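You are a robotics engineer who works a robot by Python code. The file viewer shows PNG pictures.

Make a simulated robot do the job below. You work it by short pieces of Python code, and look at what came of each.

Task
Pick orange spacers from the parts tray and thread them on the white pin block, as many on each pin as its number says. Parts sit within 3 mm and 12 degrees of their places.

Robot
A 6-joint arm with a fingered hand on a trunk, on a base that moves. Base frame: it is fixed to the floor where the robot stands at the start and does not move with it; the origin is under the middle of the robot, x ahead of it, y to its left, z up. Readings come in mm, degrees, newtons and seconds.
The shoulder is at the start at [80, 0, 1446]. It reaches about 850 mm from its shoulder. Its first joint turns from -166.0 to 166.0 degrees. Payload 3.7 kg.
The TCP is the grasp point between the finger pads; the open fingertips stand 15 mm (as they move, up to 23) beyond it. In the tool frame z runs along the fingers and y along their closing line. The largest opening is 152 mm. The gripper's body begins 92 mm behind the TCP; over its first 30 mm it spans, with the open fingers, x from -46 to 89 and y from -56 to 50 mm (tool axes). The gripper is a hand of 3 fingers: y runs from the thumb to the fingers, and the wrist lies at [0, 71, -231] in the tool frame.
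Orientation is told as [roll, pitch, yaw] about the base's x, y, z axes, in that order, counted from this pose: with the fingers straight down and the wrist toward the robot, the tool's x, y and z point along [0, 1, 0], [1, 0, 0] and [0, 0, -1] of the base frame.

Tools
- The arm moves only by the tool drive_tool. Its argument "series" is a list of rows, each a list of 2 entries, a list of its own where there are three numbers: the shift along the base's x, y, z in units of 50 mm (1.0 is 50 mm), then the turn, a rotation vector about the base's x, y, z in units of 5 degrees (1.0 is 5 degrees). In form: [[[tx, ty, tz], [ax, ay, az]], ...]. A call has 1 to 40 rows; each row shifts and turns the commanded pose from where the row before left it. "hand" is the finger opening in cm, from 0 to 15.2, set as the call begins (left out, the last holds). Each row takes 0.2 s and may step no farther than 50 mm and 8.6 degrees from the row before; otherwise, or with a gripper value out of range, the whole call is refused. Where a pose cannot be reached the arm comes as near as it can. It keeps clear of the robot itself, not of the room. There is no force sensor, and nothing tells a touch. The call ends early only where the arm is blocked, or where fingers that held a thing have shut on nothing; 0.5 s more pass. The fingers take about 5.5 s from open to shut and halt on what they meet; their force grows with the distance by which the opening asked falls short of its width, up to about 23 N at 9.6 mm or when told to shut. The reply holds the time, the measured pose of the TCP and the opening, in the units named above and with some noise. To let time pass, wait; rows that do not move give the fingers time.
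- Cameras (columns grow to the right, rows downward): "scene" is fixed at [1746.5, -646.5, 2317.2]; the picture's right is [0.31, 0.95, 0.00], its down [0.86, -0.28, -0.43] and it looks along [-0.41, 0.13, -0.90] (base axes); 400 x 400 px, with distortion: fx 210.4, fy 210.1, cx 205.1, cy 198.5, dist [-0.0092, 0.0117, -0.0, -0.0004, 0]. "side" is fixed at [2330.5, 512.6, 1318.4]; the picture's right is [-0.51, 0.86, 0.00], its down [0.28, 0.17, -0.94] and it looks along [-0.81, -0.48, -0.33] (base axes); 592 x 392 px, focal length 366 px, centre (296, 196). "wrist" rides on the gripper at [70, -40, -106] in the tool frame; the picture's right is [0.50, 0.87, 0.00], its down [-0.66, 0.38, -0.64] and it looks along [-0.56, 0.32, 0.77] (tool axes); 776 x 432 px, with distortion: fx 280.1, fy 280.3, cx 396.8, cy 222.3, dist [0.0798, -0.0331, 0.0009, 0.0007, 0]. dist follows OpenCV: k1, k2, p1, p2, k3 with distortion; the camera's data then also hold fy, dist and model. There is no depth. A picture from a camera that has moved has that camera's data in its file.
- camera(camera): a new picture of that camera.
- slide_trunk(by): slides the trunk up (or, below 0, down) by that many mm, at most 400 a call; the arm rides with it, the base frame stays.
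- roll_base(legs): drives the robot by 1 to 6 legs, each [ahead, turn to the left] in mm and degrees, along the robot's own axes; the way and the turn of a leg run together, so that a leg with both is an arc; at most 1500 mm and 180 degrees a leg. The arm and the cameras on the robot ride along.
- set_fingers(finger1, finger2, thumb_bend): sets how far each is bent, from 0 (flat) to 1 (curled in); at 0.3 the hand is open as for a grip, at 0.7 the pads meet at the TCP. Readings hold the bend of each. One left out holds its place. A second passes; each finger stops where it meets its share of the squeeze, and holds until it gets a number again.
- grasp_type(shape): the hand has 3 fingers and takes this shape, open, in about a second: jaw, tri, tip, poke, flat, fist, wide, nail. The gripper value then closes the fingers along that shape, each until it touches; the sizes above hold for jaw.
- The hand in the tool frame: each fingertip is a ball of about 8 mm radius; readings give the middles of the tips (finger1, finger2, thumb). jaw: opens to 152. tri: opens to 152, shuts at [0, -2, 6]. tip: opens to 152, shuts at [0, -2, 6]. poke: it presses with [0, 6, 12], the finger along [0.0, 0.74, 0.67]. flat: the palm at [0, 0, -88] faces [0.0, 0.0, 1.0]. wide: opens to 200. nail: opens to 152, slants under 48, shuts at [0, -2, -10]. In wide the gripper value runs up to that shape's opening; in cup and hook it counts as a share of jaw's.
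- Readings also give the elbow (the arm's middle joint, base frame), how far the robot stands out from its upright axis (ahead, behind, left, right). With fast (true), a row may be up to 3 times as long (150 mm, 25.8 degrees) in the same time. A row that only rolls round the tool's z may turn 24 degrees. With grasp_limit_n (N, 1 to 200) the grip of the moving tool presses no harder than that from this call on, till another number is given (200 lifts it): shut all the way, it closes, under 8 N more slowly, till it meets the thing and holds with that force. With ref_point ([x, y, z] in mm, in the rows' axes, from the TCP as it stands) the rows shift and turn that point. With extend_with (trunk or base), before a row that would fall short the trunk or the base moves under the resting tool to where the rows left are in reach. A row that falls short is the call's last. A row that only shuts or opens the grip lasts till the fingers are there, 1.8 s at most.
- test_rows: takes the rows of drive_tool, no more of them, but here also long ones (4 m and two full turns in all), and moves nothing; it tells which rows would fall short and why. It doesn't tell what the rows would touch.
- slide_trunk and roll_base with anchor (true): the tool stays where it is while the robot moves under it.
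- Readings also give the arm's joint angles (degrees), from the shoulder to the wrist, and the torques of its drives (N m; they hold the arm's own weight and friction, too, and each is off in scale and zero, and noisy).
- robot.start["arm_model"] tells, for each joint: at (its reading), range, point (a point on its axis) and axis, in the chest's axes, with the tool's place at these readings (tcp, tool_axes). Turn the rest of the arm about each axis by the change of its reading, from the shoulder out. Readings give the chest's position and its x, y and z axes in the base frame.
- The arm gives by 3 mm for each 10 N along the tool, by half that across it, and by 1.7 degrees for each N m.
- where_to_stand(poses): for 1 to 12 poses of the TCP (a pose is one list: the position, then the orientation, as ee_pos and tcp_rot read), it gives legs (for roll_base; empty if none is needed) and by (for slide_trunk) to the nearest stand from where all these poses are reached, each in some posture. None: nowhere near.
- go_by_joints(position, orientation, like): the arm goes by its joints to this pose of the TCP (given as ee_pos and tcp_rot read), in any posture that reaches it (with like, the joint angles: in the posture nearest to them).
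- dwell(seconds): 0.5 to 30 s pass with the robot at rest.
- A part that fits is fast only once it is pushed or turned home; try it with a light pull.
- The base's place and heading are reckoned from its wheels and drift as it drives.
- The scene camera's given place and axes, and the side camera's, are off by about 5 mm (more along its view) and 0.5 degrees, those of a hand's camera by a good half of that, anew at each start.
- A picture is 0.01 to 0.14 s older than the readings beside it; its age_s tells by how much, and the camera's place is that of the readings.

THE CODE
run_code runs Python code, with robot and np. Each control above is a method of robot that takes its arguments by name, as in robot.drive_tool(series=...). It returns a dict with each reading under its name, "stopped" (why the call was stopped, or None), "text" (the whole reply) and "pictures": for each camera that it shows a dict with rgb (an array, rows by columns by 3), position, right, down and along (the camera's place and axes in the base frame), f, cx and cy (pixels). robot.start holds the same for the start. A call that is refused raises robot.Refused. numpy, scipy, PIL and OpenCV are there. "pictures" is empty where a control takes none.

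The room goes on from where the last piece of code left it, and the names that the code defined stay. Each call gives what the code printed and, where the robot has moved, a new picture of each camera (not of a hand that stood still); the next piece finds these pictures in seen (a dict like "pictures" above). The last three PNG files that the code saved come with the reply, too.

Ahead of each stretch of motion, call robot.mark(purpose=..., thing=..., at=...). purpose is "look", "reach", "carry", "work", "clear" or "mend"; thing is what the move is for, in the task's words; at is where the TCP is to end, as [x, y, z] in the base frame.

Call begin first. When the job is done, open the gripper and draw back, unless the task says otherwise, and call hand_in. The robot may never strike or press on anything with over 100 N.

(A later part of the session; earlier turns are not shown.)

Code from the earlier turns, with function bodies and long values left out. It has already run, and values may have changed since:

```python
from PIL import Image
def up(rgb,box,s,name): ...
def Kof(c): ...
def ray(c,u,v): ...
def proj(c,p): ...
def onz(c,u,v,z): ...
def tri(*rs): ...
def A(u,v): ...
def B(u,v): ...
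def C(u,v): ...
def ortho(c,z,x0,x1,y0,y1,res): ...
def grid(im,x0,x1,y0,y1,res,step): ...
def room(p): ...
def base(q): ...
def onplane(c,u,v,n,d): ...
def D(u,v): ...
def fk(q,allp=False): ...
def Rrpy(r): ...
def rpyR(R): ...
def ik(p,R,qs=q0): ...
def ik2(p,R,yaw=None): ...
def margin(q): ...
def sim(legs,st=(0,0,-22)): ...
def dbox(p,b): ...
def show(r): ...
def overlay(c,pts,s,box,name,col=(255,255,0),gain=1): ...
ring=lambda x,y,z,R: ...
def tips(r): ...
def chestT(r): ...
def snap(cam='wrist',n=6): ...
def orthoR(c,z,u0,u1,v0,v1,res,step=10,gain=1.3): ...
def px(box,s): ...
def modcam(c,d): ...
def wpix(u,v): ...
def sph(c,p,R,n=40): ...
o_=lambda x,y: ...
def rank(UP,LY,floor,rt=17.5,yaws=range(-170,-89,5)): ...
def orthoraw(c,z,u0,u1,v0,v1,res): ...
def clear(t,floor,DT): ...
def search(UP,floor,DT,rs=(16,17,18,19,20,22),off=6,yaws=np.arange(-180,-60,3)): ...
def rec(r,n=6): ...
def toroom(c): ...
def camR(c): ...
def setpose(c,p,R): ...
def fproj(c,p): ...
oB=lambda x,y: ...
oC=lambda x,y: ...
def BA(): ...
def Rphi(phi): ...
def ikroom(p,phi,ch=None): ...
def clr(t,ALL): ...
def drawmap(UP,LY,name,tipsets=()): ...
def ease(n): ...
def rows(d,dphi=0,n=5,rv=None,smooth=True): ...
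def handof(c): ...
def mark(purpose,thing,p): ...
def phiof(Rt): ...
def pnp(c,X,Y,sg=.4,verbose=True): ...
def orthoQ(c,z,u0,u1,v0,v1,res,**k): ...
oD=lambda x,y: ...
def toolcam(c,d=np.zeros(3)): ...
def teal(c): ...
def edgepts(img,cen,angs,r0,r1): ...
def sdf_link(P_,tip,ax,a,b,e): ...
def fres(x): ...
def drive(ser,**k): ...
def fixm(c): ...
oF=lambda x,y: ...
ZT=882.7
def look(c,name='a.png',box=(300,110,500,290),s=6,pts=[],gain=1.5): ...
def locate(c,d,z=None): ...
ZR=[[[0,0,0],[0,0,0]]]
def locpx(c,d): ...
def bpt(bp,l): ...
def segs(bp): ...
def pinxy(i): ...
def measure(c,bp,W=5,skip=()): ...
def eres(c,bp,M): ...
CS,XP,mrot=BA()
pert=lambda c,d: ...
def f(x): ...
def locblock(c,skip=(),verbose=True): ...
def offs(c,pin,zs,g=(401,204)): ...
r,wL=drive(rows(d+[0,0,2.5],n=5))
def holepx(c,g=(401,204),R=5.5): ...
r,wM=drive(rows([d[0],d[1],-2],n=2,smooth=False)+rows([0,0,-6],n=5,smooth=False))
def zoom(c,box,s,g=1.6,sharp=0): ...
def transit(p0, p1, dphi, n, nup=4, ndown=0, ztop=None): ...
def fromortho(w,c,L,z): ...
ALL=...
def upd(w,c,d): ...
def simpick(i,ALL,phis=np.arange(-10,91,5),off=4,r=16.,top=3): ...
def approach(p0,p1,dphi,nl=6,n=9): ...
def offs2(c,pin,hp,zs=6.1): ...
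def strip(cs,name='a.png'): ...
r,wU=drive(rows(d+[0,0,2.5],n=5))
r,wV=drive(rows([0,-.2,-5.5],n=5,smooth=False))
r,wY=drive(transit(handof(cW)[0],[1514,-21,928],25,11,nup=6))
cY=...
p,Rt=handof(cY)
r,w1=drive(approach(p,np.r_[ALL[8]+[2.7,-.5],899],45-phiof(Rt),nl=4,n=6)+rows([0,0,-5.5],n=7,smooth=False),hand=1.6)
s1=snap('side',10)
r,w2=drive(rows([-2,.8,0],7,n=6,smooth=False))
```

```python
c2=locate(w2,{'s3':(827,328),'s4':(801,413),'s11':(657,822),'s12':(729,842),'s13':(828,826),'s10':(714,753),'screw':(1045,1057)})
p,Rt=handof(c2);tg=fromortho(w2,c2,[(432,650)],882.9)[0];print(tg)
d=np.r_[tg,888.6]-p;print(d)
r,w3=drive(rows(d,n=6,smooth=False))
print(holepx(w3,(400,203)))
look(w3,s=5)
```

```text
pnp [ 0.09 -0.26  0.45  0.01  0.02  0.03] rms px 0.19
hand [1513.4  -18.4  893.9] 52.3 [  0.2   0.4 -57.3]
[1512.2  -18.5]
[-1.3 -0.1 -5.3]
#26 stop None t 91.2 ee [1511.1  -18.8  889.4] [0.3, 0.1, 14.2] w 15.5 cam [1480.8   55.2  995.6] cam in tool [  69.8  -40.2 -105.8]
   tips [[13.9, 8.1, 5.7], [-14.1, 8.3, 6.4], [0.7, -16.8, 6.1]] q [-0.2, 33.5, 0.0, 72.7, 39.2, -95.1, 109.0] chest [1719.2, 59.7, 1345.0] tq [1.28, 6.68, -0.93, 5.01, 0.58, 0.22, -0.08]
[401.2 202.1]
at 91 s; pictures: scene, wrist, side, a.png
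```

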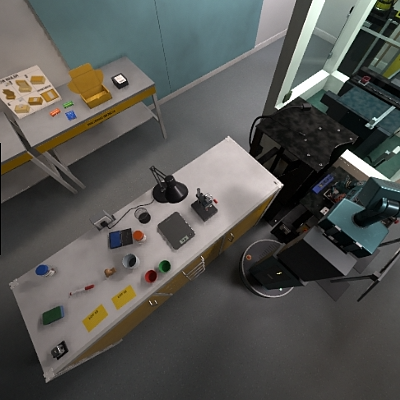

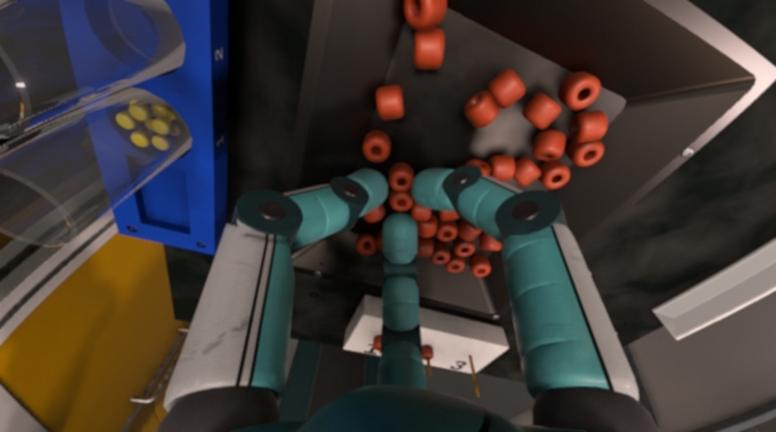

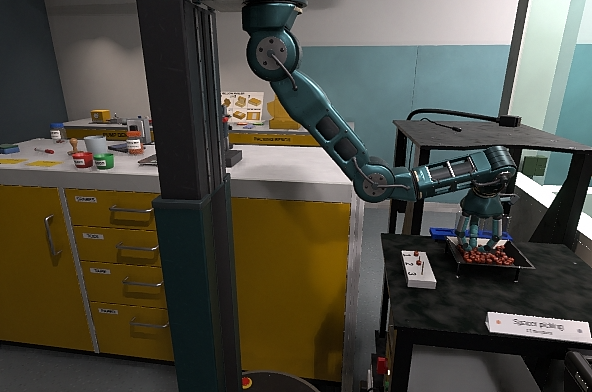

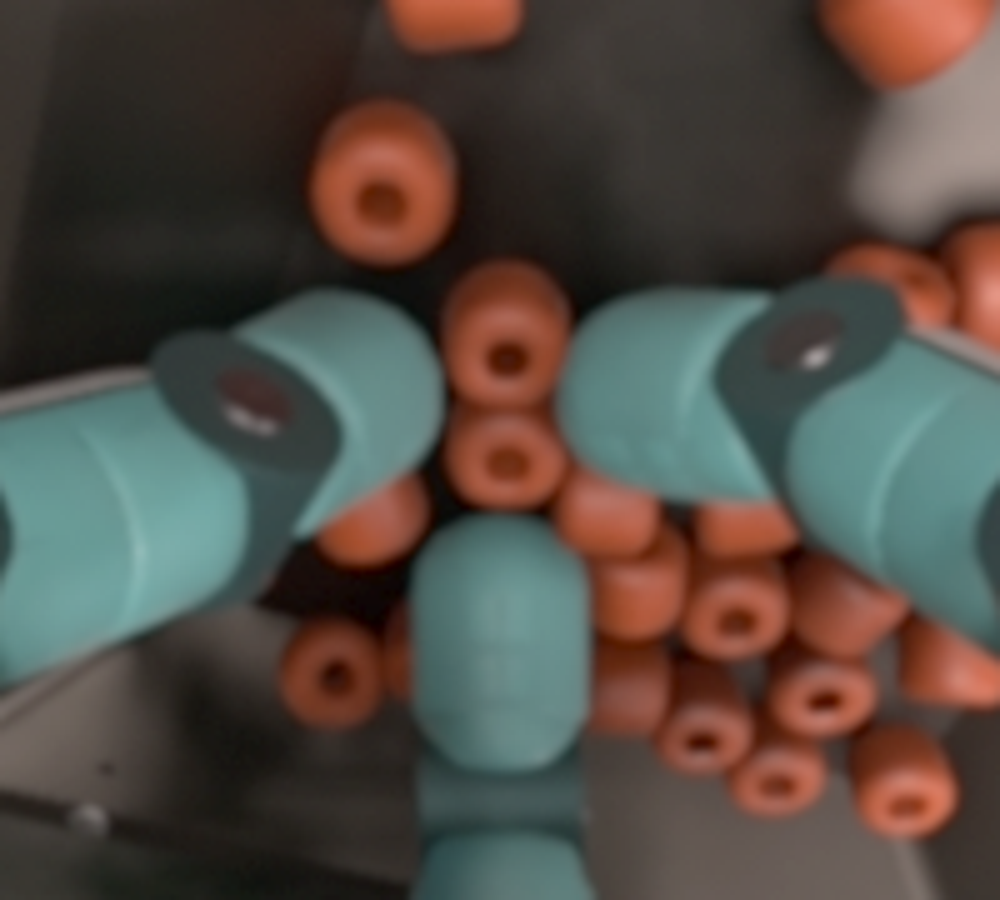

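```python
m_=px((300,110),5)
c3=locpx(w3,{'s11':m_(702,741),'s12':m_(777,785),'s13':m_(907,805),'s10':m_(825,699),'s4':(556.5,177),'s3':(589,154.5)})
p,Rt=handof(c3)
for n,q_,z in [('8',(507,463),882.9),('7',(508,358),882.9),('35',(606,508),878.8),('33',(372,514),878.8),('32',(382,202),882.9),('37',(630,585),878.8),('9',(737,621),882.9)]:
    a=onz(c3,*m_(*q_),z);dd=(a-p)[:2];print(n,a,'r %.1f ang %.0f'%(np.linalg.norm(dd),np.degrees(np.arctan2(dd[1],dd[0]))%360))
Image.fromarray(orthoQ(c3,879,1470,1560,-65,25,1/10,gain=1.9)).save('a.png')
```

```text
pnp [ 0.06  0.67  0.7   0.03 -0.01 -0.01] rms px 0.37
hand [1511.7  -18.7  890.2] 52.3 [  0.1   0.3 -57.3]
8 [1512.5  -18.5  882.9] r 0.8 ang 8
7 [1507.9   -7.2  882.9] r 12.1 ang 108
35 [1525.8  -22.8  878.8] r 14.7 ang 344
33 [1502.8  -32.9  878.8] r 16.7 ang 238
32 [1491.6    3.2  882.9] r 29.7 ang 133
37 [1532.9  -31.6  878.8] r 24.9 ang 329
9 [1544.3  -28.9  882.9] r 34.1 ang 343
at 91 s; pictures: a.png
```

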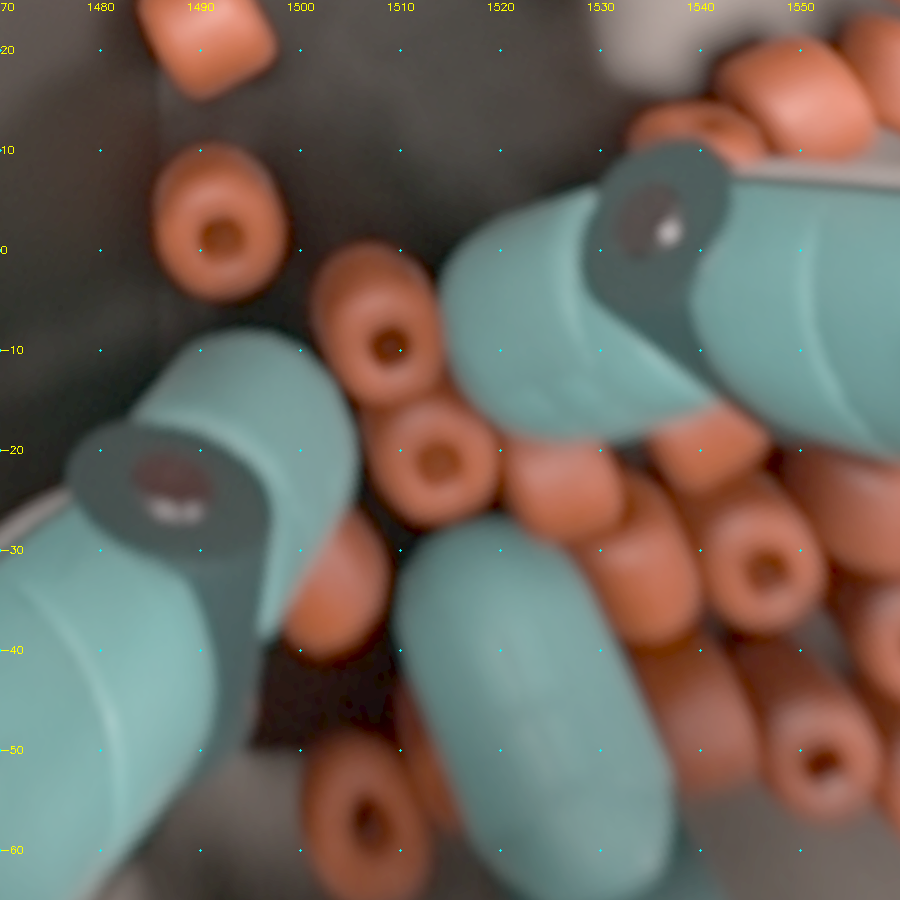

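```python
r,w4=drive(rows([-1.2,-2.5,0],2,n=4,smooth=False))
print(holepx(w4,(403,201)))
look(w4,s=5)
```

```text
#27 stop None t 92.3 ee [1511.   -20.9  890.9] [0.4, -0.1, 16.1] w 16.5 cam [1478.1   52.1  996.2] cam in tool [  70.   -40.1 -104.9]
   tips [[13.9, 8.1, 5.7], [-14.1, 8.3, 6.4], [0.7, -16.8, 6.1]] q [-0.3, 33.4, 0.0, 72.8, 39.5, -96.0, 107.5] chest [1719.1, 60.1, 1344.9] tq [1.16, 6.41, -0.98, 4.78, 0.67, 0.01, -0.07]
[403.1 200.9]
at 92 s; pictures: scene, wrist, side, a.png
```

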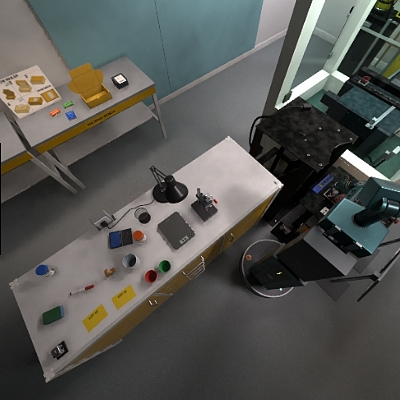

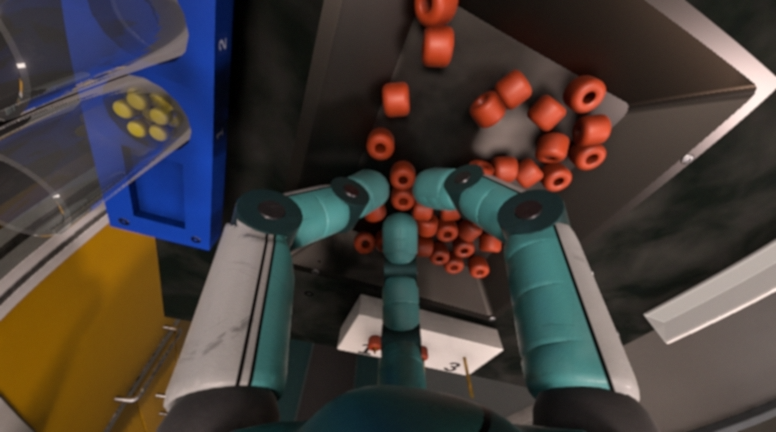

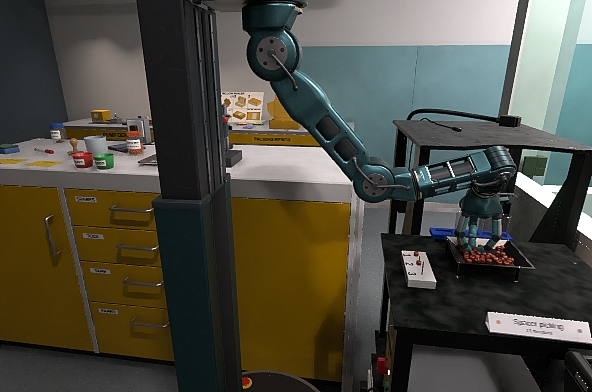

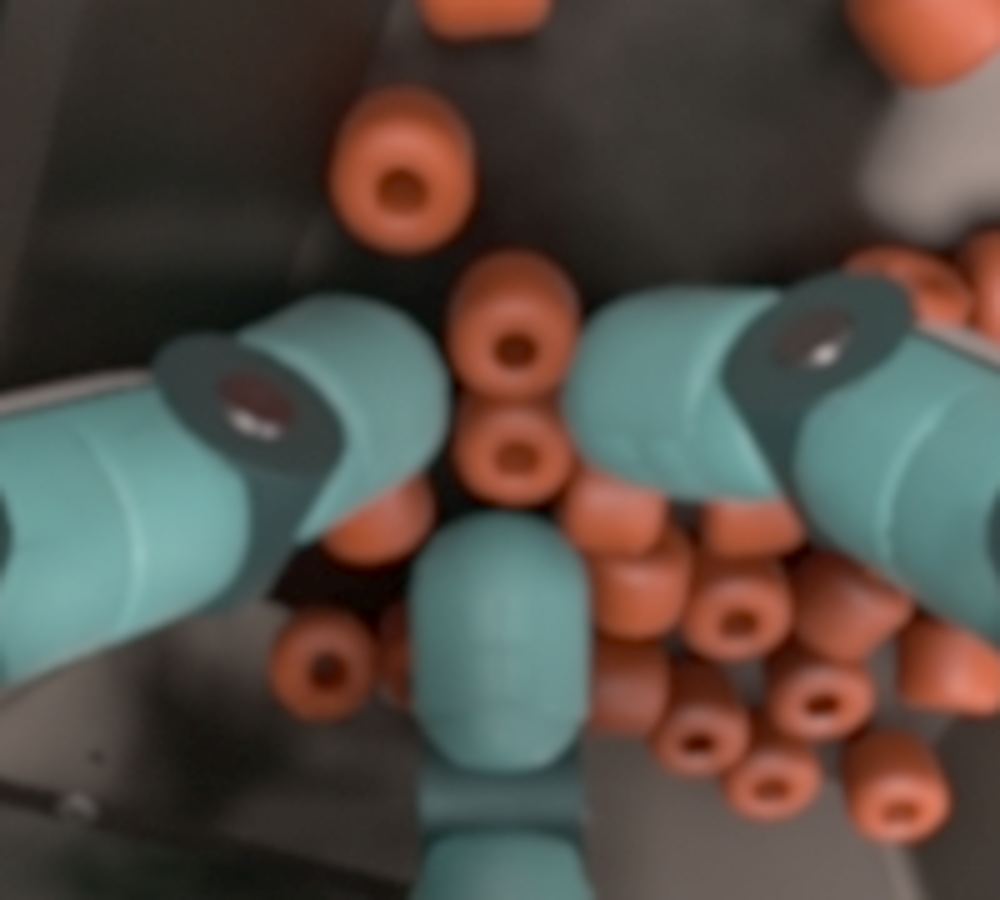

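```python
r,w5=drive(rows([-.3,-.7,0],n=1,smooth=False)+ZR*3,hand=0,grasp_limit_n=5)
print(holepx(w5,(401,203)))
look(w5,s=5)
```

```text
#28 stop None t 93.8 ee [1510.1  -22.1  889.6] [0.3, 0.1, 16.1] w 9.5 cam [1476.9   51.3  995.2] cam in tool [  70.1  -40.7 -105.2]
   tips [[11.5, 5.6, 5.9], [-10.3, 6.8, 5.9], [0.3, -11.3, 5.9]] q [-0.4, 33.3, 0.0, 72.9, 39.5, -96.1, 107.7] chest [1719.1, 60.0, 1344.9] tq [1.1, 7.13, -0.91, 4.99, 0.7, 0.22, -0.08]
[401.2 203.7]
at 94 s; pictures: scene, wrist, side, a.png
```

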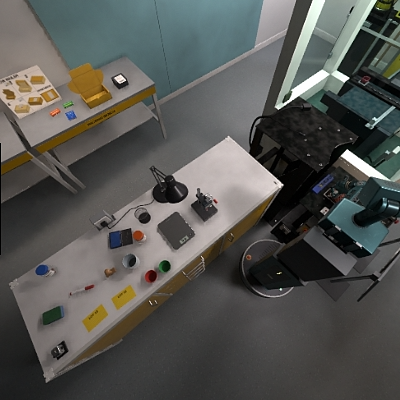

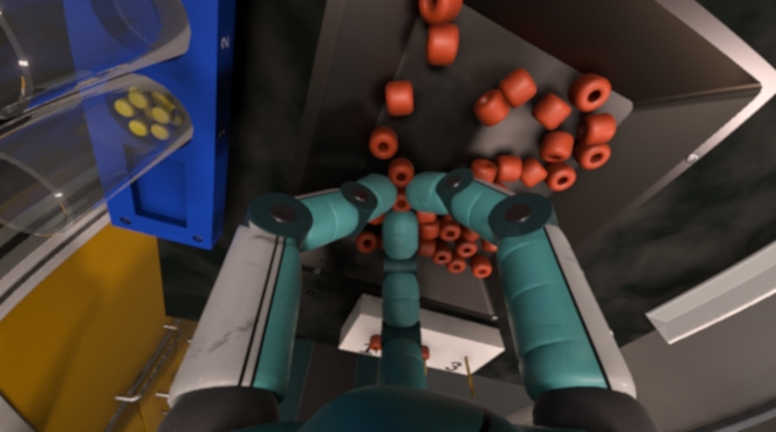

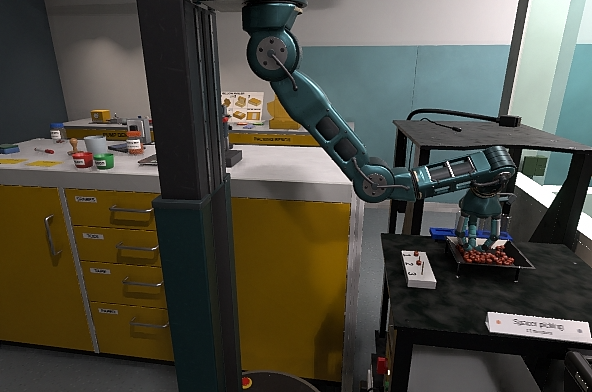

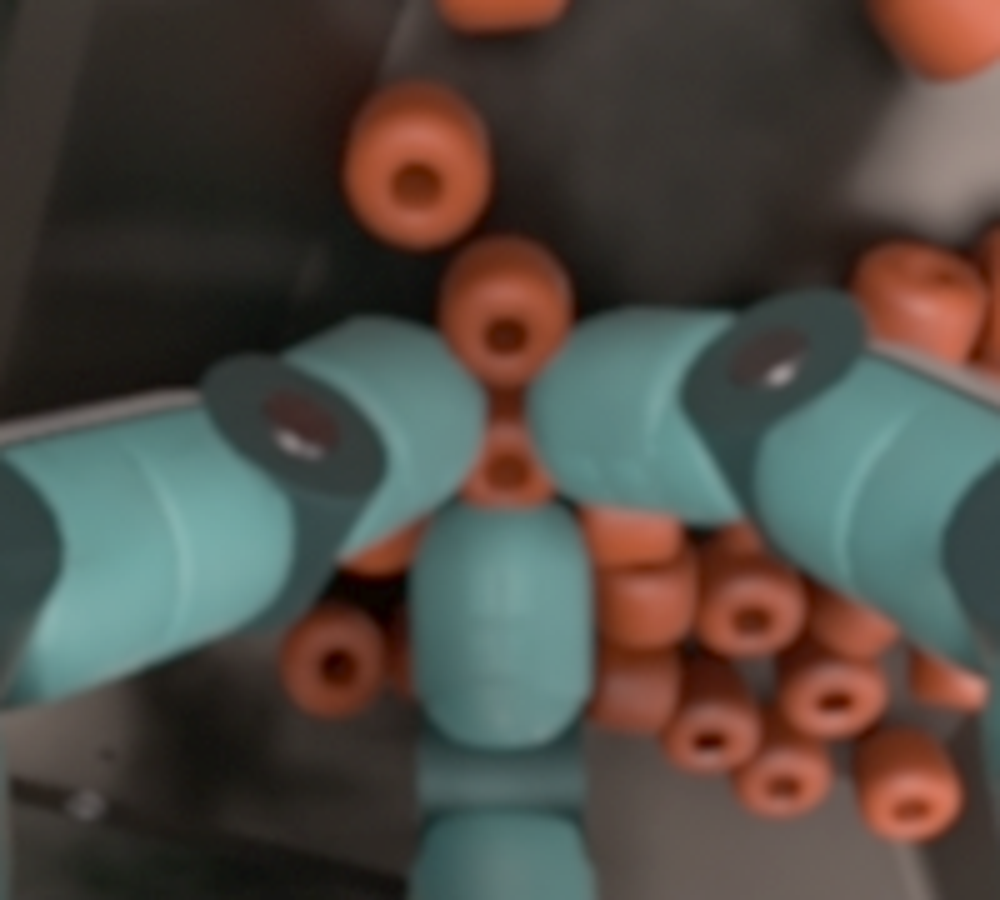

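```python
c5=locpx(w5,{'s11':m_(711,740),'s12':m_(783,785),'s13':m_(911,809),'s10':m_(834,701),'s4':(562.5,178.5),'s3':(595.5,156.5)})
p,Rt=handof(c5);print(Rt.T@(onz(c5,400.8,203.6,882.9)-p))
mark('carry','third orange spacer to pin 2',[1600,-168.5,912])
r,w6=drive(rows([0,0,26],n=5))
print(holepx(w6,(401,203)))
look(w6,s=5)
s1=snap('side',10);overlay(s1,[],14,(440,215,520,275),'b.png',gain=1.5)
```

```text
pnp [ 0.24  0.5   0.49  0.02 -0.01  0.01] rms px 0.37
hand [1510.6  -21.3  889.4] 54.1 [  0.2   0.6 -57.3]
[-0.1  0.9  6.5]
#29 stop None t 95.1 ee [1509.8  -23.3  914.2] [0.3, 0.1, 16.1] w 9.4 cam [1477.4   50.1 1019.9] cam in tool [  70.2  -39.9 -105.3]
   tips [[11.5, 5.6, 5.9], [-10.3, 6.8, 5.9], [0.3, -11.3, 5.9]] q [-0.3, 34.1, 0.0, 77.1, 40.0, -99.9, 110.8] chest [1718.4, 62.3, 1346.7] tq [1.22, 8.68, -0.81, 5.96, 0.75, 0.3, -0.1]
[400.9 203.4]
at 95 s; pictures: scene, wrist, side, a.png, b.png
```

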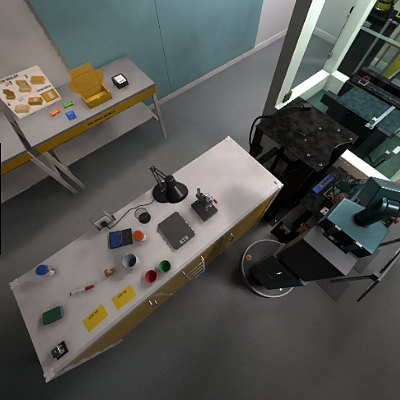

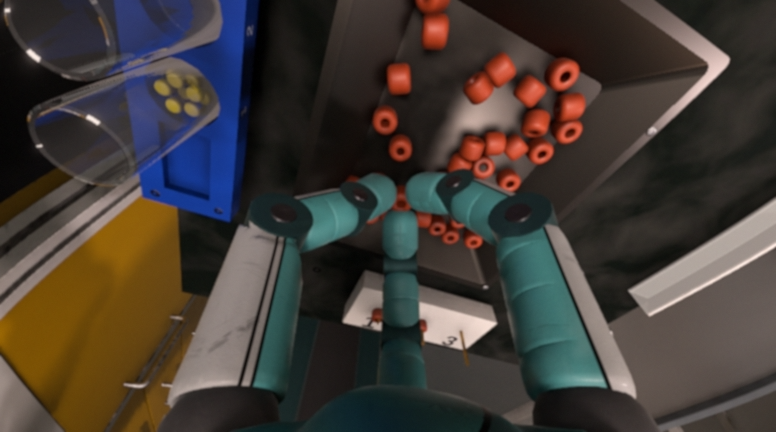

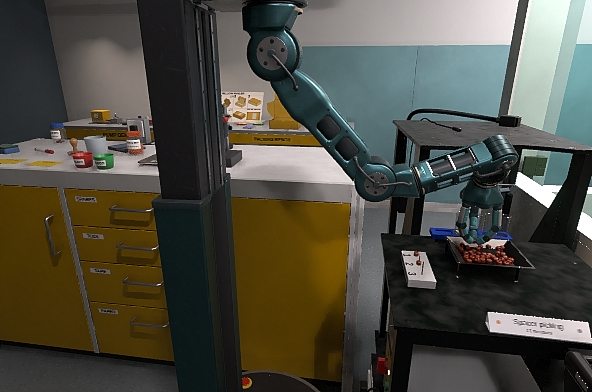

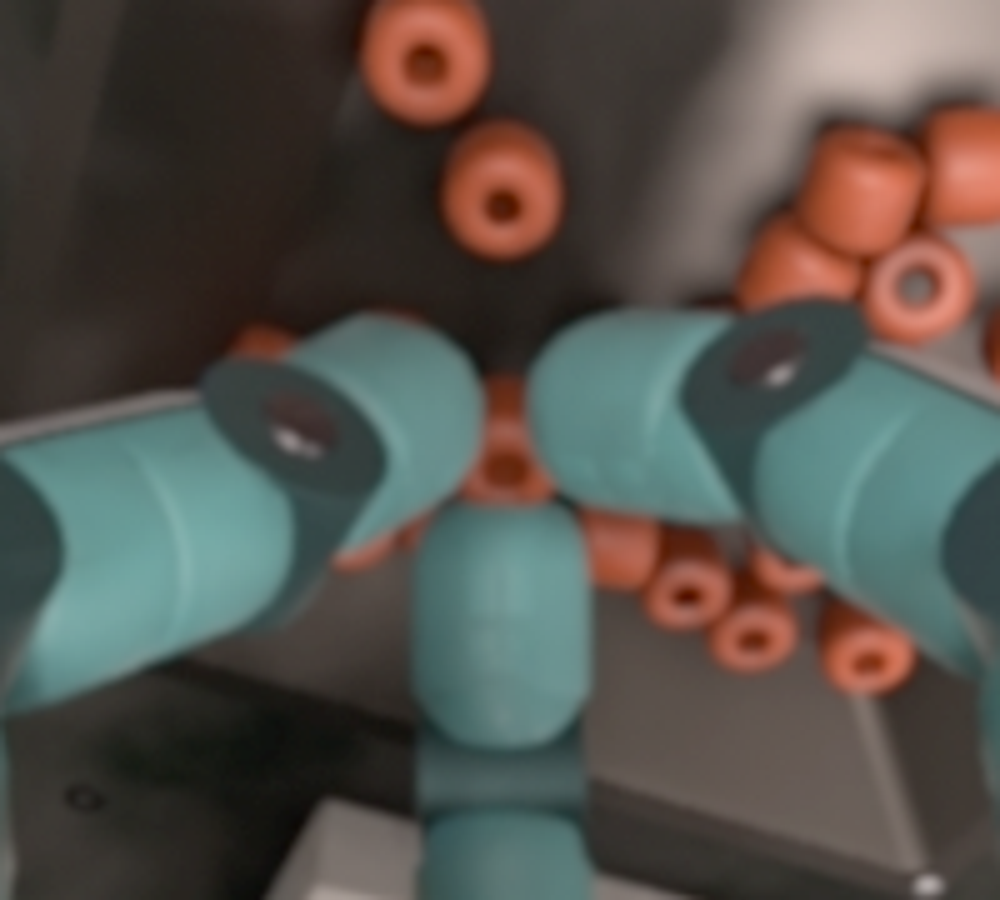

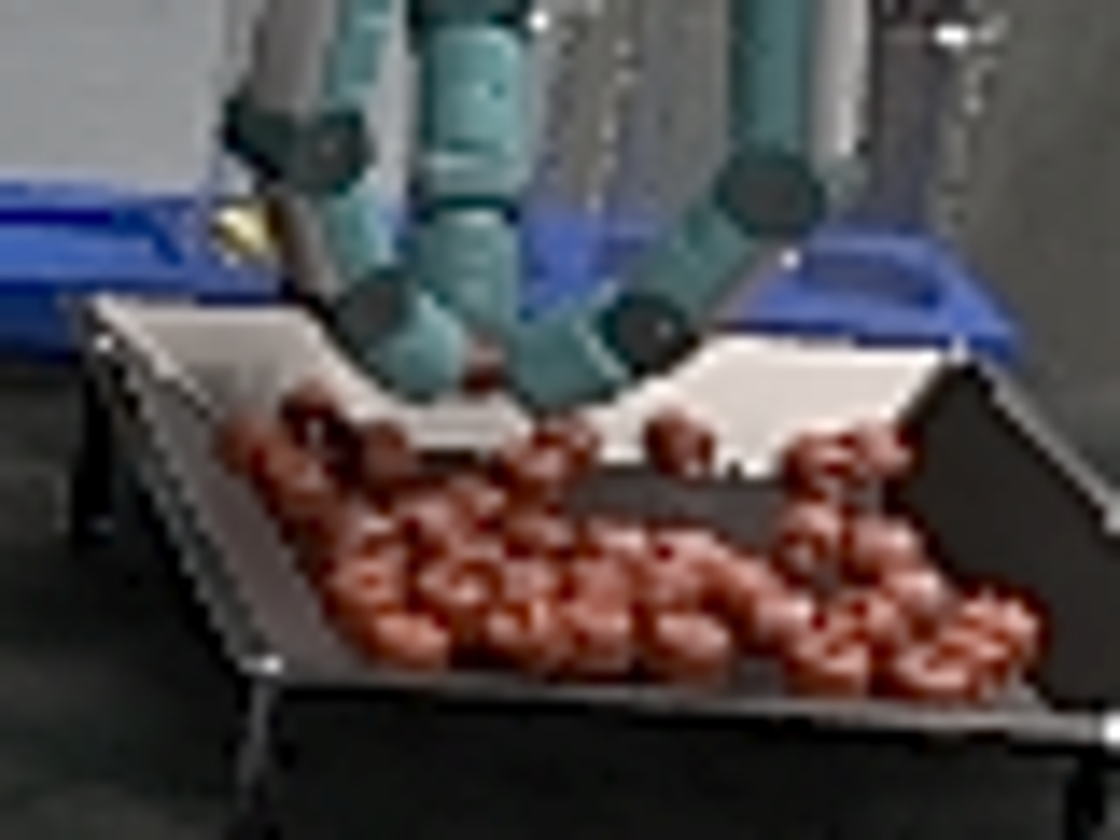

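```python
HP=(400.8,203.4);ZS=6.4
r,w7=drive(transit([1510.4,-22,914.3],[1598.6,-168,922],25-54.1,12,nup=3))
c7=locblock(w7,skip=(7,8));d=offs2(c7,1,HP,ZS)
assert np.abs(d[:2]).max()<4
r,w8=drive(rows(d*[.8,.8,1]+[0,0,2.8],n=4))
c8=locblock(w8,skip=(7,8));d=offs2(c8,1,HP,ZS)
strip([w6,w7,w8,wU])
```

```text
#30 stop None t 98.0 ee [1598.9 -167.8  920. ] [0.0, 0.0, -13.1] w 9.4 cam [1605.4  -87.6 1026.5] cam in tool [  69.4  -40.8 -106.5]
   tips [[11.5, 5.6, 5.9], [-10.3, 6.8, 5.9], [0.3, -11.3, 5.9]] q [11.9, 7.2, 0.0, 122.6, 36.6, -105.5, 134.5] chest [1718.5, 62.2, 1346.7] tq [1.43, 3.6, -0.83, 5.72, 0.56, 0.62, -0.11]
fit [ 0.48  0.41  0.27 -0.01 -0.01 -0.05] 135 [-0.01  0.05   nan  0.02 -0.03 -0.7   0.88   nan   nan -0.01]
hand [1599.21 -167.9   920.97] 24.9 [0.3  0.04]
hole now [399.21 203.15] pin tip - spacer bottom [ -0.13   0.02 -11.86]
#31 stop None t 99.1 ee [1599.3 -168.1  913.4] [-0.1, -0.1, -13.1] w 9.4 cam [1605.1  -88.4 1019.1] cam in tool [  68.4  -40.9 -105.9]
   tips [[11.5, 5.6, 5.9], [-10.3, 6.8, 5.9], [0.3, -11.3, 5.9]] q [11.9, 6.4, 0.0, 121.4, 36.3, -104.0, 133.4] chest [1718.4, 62.3, 1346.7] tq [1.35, 3.28, -0.91, 5.59, 0.59, 0.59, -0.17]
fit [ 1.29  1.22 -1.1  -0.01 -0.04 -0.16] 132 [-0.06  0.09   nan  0.09 -0.03 -0.69  0.98   nan   nan  0.03]
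hand [1599.41 -167.89  912.2 ] 24.9 [0.21 0.05]
hole now [399.32 203.21] pin tip - spacer bottom [-0.3   0.01 -3.09]
at 99 s; pictures: scene, wrist, side, a.png
```

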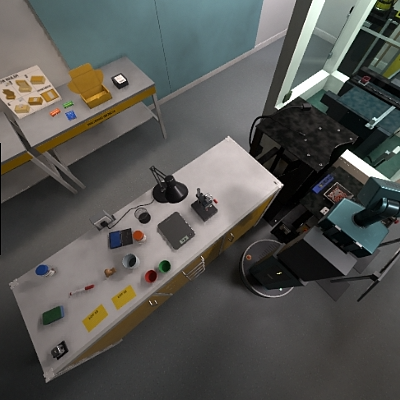

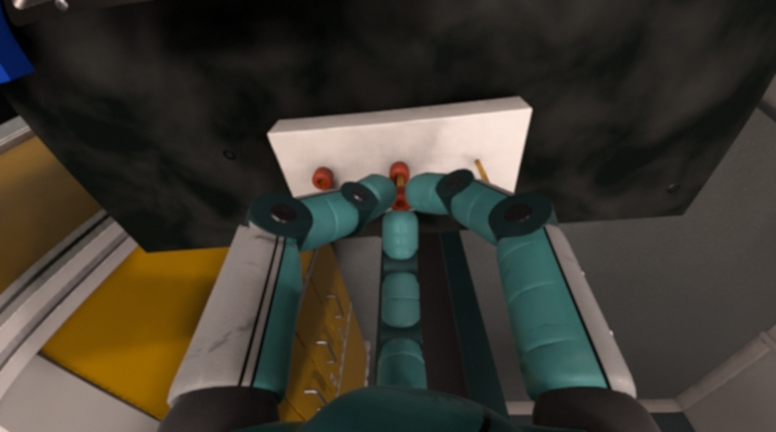

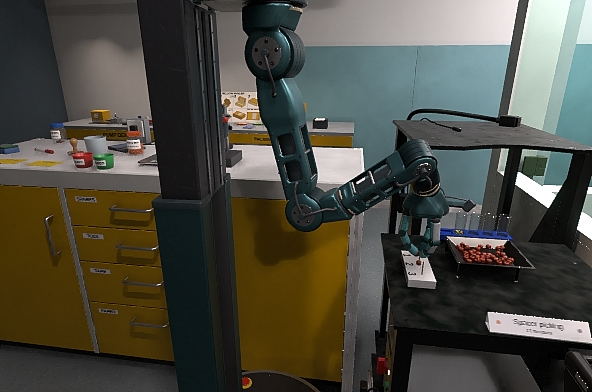

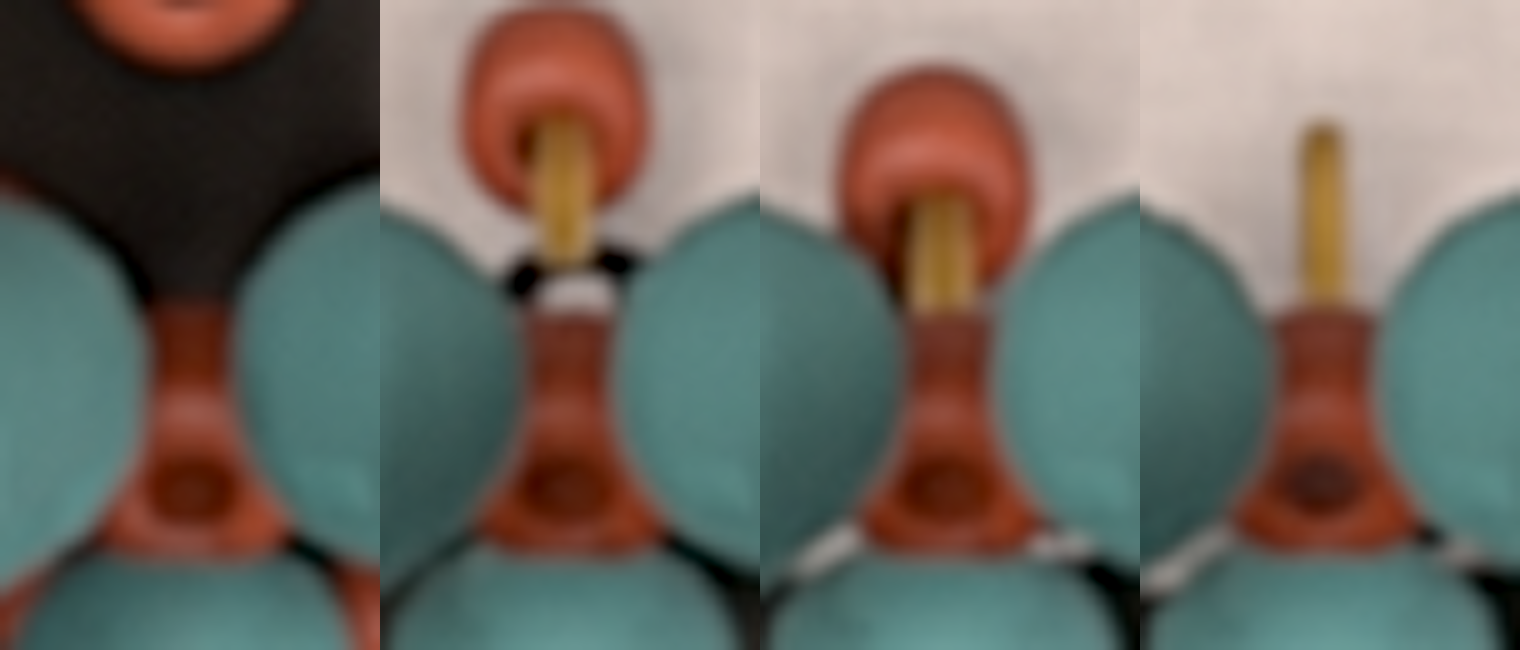

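```python
def same(a,b):
    A_=a['rgbf'][190:212,390:411];B_=b['rgbf'][190:212,390:411]
    f=lambda X:(X[...,0]-X[...,1])/(X.sum(-1)+10);return float(np.abs(f(A_)-f(B_)).mean())
print(same(wU,wV),same(wL,wM))
mark('work','thread the third orange spacer on pin 2',[1599.4,-168,897.6])
r,w9=drive(rows([-.1,0,-7.5],n=6,smooth=False))
c9=locblock(w9,skip=(7,8));d=offs2(c9,1,HP,ZS);print(same(w8,w9))
if same(w8,w9)<.03:
    r,w10=drive(rows([0,0,897.6-handof(c9)[0][2]],n=4));c10=locblock(w10,skip=(7,8));strip([w8,w9,w10])
else: strip([w8,w9])
```

```text
0.01307032909244299 0.12753430008888245
#32 stop None t 100.8 ee [1597.6 -167.8  906.7] [0.0, 0.0, -13.1] w 8.0 cam [1603.9  -88.8 1010.3] cam in tool [  68.3  -40.2 -103.6]
   tips [[9.5, 5.7, 5.8], [-8.2, 4.5, 5.2], [-0.7, -10.5, 5.7]] q [11.8, 5.8, 0.0, 120.4, 36.1, -102.7, 132.4] chest [1718.3, 62.1, 1346.8] tq [1.59, 3.0, -0.91, 5.22, 0.45, 0.3, -0.12]
fit [ 1.79  1.75  1.02  0.   -0.03 -0.07] 127 [ 0.02  0.04   nan  0.07 -0.03 -0.62  0.92   nan   nan  0.03]
hand [1598.93 -167.69  905.46] 24.9 [0.23 0.1 ]
hole now [399.67 201.51] pin tip - spacer bottom [ 0.17 -0.21  3.65]
0.2358882576227188
at 101 s; pictures: scene, wrist, side, a.png
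```

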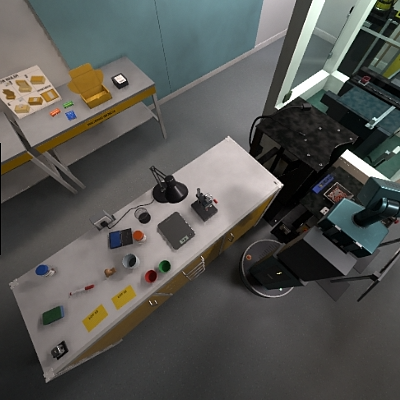

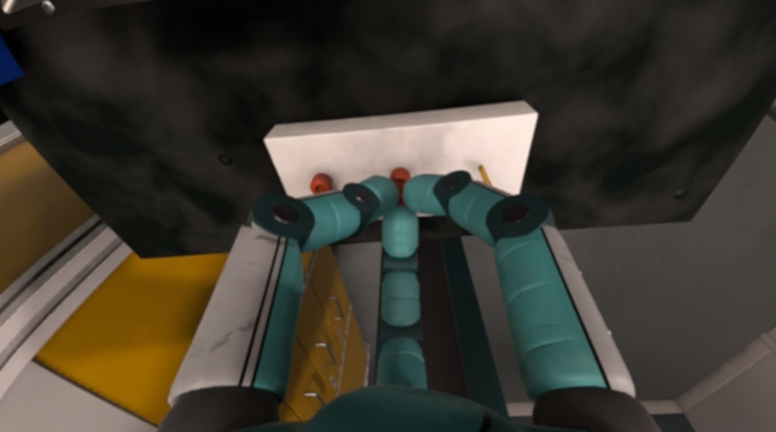

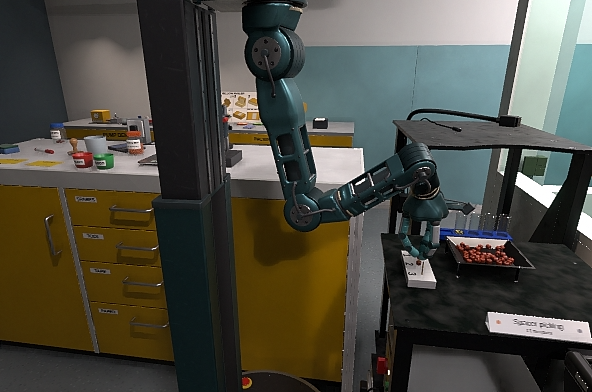

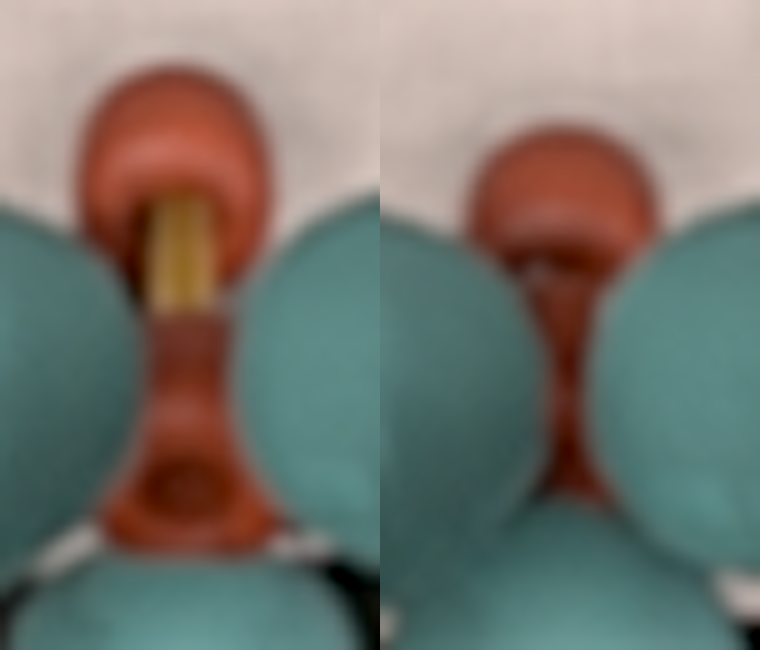

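```python
r,w11=drive(ZR*2,hand=1.5)
c11=locblock(w11,skip=(7,8))
look(c11,box=(350,140,450,240),s=8,pts=[pinxy(1)],gain=1.3)
```

```text
#33 stop None t 102.1 ee [1597.6 -168.8  905.1] [0.0, 0.0, -13.1] w 14.2 cam [1604.8  -88.3 1009.5] cam in tool [  70.   -40.4 -104.4]
   tips [[13.4, 8.7, 5.2], [-13.1, 7.2, 5.9], [-0.8, -15.2, 6.0]] q [11.9, 5.8, 0.0, 120.4, 36.0, -102.7, 132.3] chest [1718.4, 62.3, 1346.7] tq [1.27, 3.52, -0.99, 5.8, 0.63, 0.5, -0.14]
fit [ 1.02  1.54  1.06 -0.02 -0.02 -0.12] 128 [ 0.    0.01  0.4   0.12 -0.06 -0.63  0.91   nan   nan   nan]
hand [1599.22 -167.63  904.88] 25.0 [ 0.34 -0.04]
at 102 s; pictures: scene, wrist, side, a.png
```

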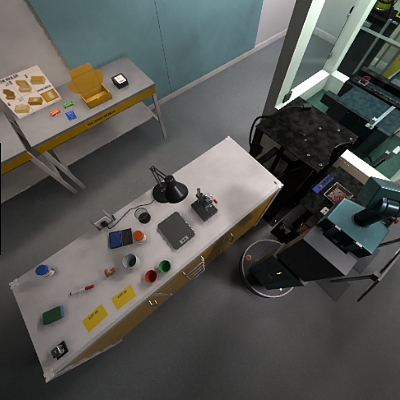

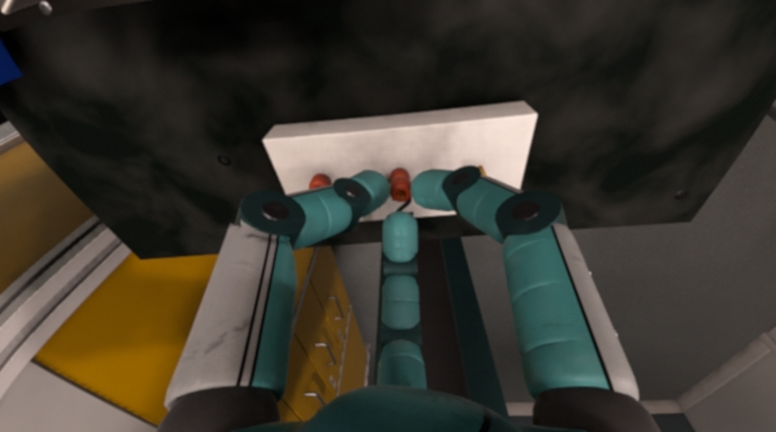

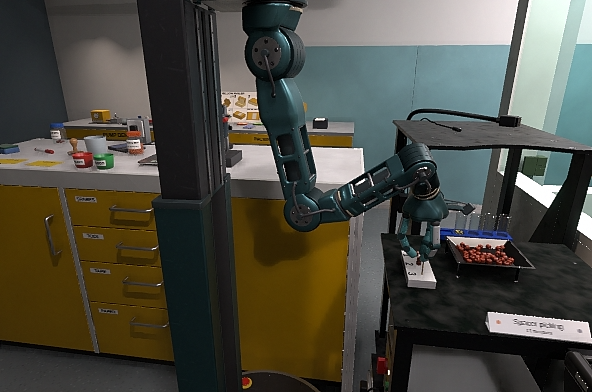

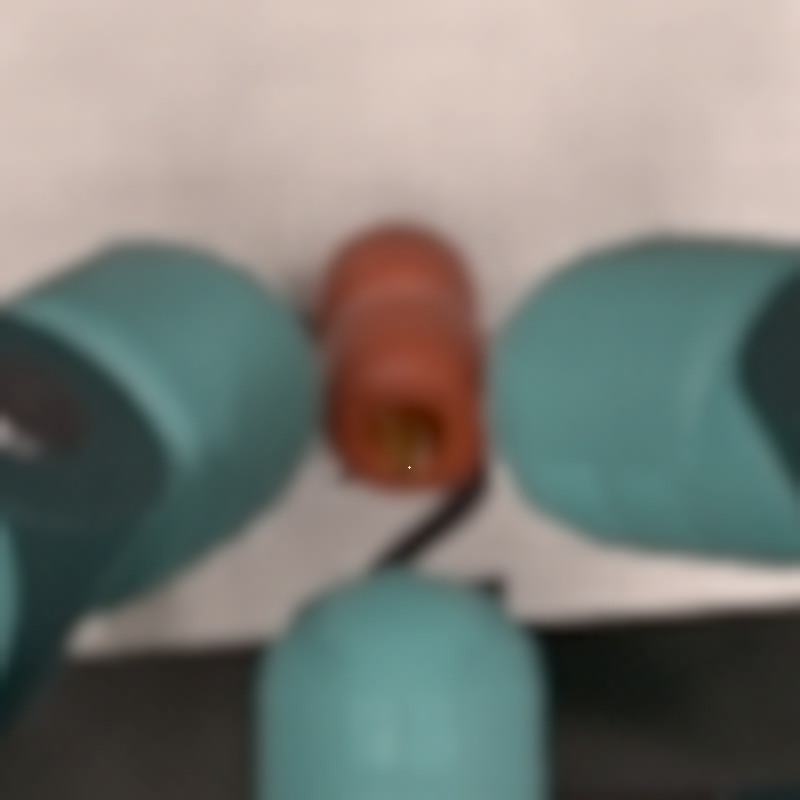

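```python
ALL[7]=onz(c5,*m_(506,336),882.9)[:2];ALL[8]=(9000,200);print(ALL[7])
mark('reach','fourth orange spacer in the parts tray',np.r_[ALL[7],889])
r,w12=drive(transit(handof(c11)[0],np.r_[ALL[7]+[.5,0],926],55,12,nup=4),hand=1.8)
Image.fromarray(orthoQ(fixm(w12),ZT,1440,1630,-100,90,1/6,gain=1.6)).save('a.png')
```

```text
[1505.1   -7.4]
#34 stop None t 105.4 ee [1503.8   -7.5  926.5] [0.1, -0.2, 42.0] w 17.7 cam [1442.6   44.7 1032.5] cam in tool [  70.1  -39.3 -106. ]
   tips [[15.1, 7.9, 5.7], [-14.9, 7.7, 5.8], [0.2, -16.2, 5.8]] q [-1.1, 44.2, 0.0, 60.3, 41.4, -110.9, 87.7] chest [1718.6, 62.3, 1346.7] tq [1.5, 9.21, -0.86, 6.13, 0.75, 0.12, -0.1]
at 105 s; pictures: scene, wrist, side, a.png
```

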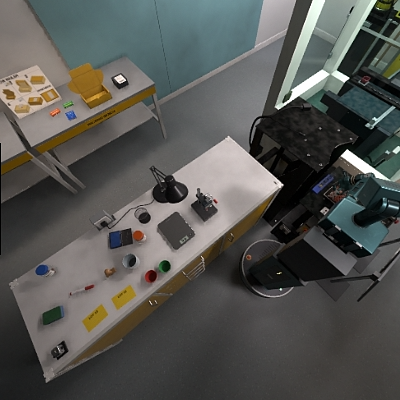

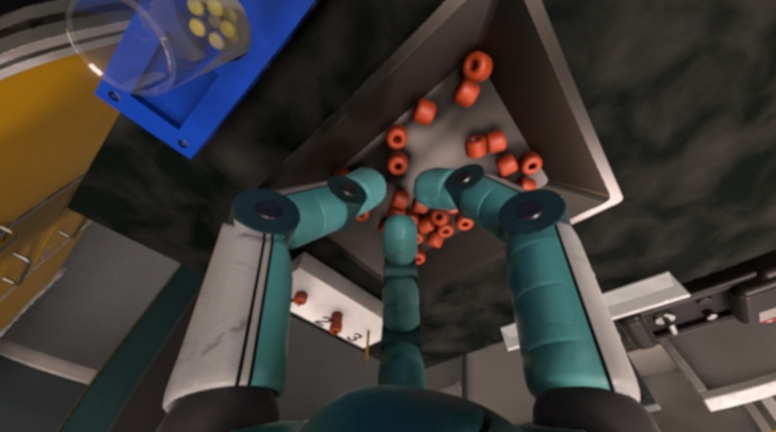

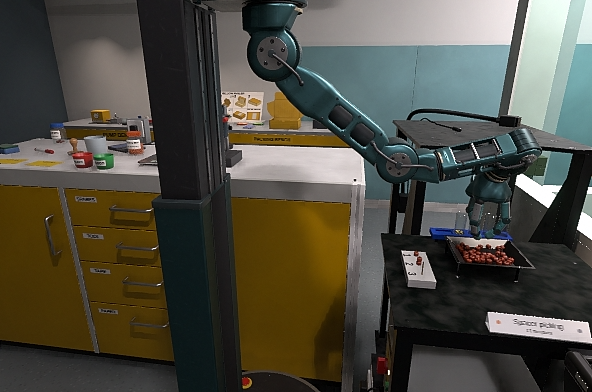

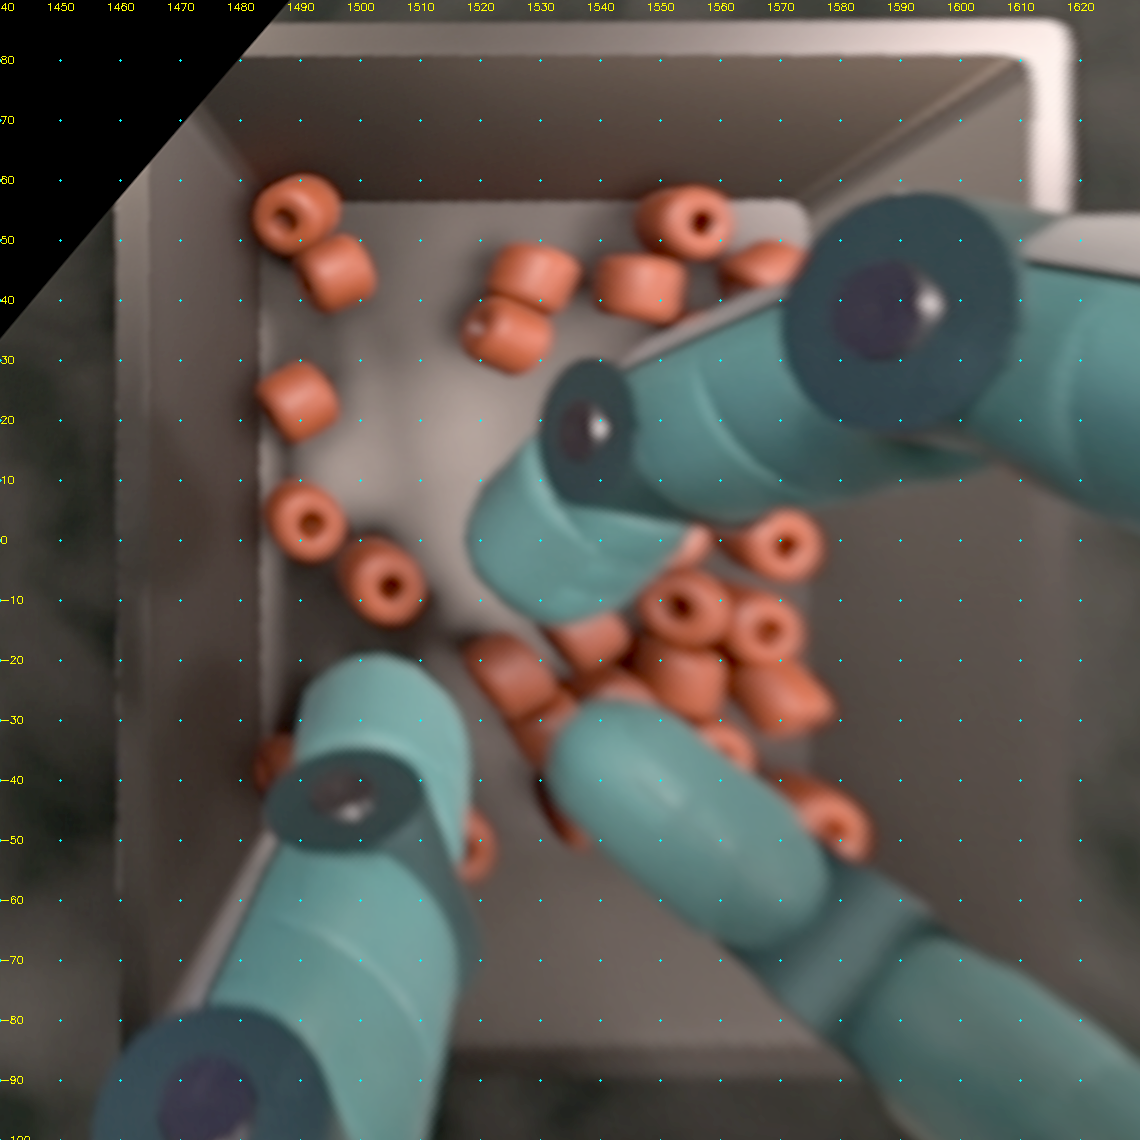

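```python
XP['s16']=np.r_[ALL[16],882.8];XP['s32']=np.array([1491.6,3.2,882.9])
c12=locate(w12,{'s16':(702,221),'s5':(786,544),'s6':(768,630),'s13':(833,830),'s32':(311,523)})
p,Rt=handof(c12);tg=fromortho(w12,c12,[(391,585)],882.9)[0];print(tg)
r,w13=drive(approach(p,np.r_[tg+[.3,0],898],64-phiof(Rt),nl=5,n=6)+rows([0,0,-6.5],n=5,smooth=False),hand=1.5)
print(holepx(w13,(400,200)))
Image.fromarray(orthoQ(fixm(w13),ZT,1440,1630,-100,90,1/6,gain=1.6)).save('a.png')
```

```text
pnp [-0.15 -0.07 -0.26 -0.    0.02 -0.  ] rms px 0.09
hand [1505.    -7.   926.5] 80.1 [  0.2   0.3 -57.3]
[1504.8   -7.1]
#35 stop None t 107.9 ee [1503.1   -8.8  891.7] [0.0, 0.2, 26.1] w 14.3 cam [1459.1   59.   997.8] cam in tool [  70.7  -39.3 -106. ]
   tips [[13.5, 7.9, 5.9], [-13.6, 8.2, 6.2], [0.0, -16.5, 5.6]] q [-0.6, 39.0, 0.0, 63.0, 40.8, -99.0, 97.7] chest [1718.4, 62.3, 1346.7] tq [1.23, 8.95, -0.96, 5.96, 0.73, 0.33, -0.16]
[398.9 199.4]
at 108 s; pictures: scene, wrist, side, a.png
```

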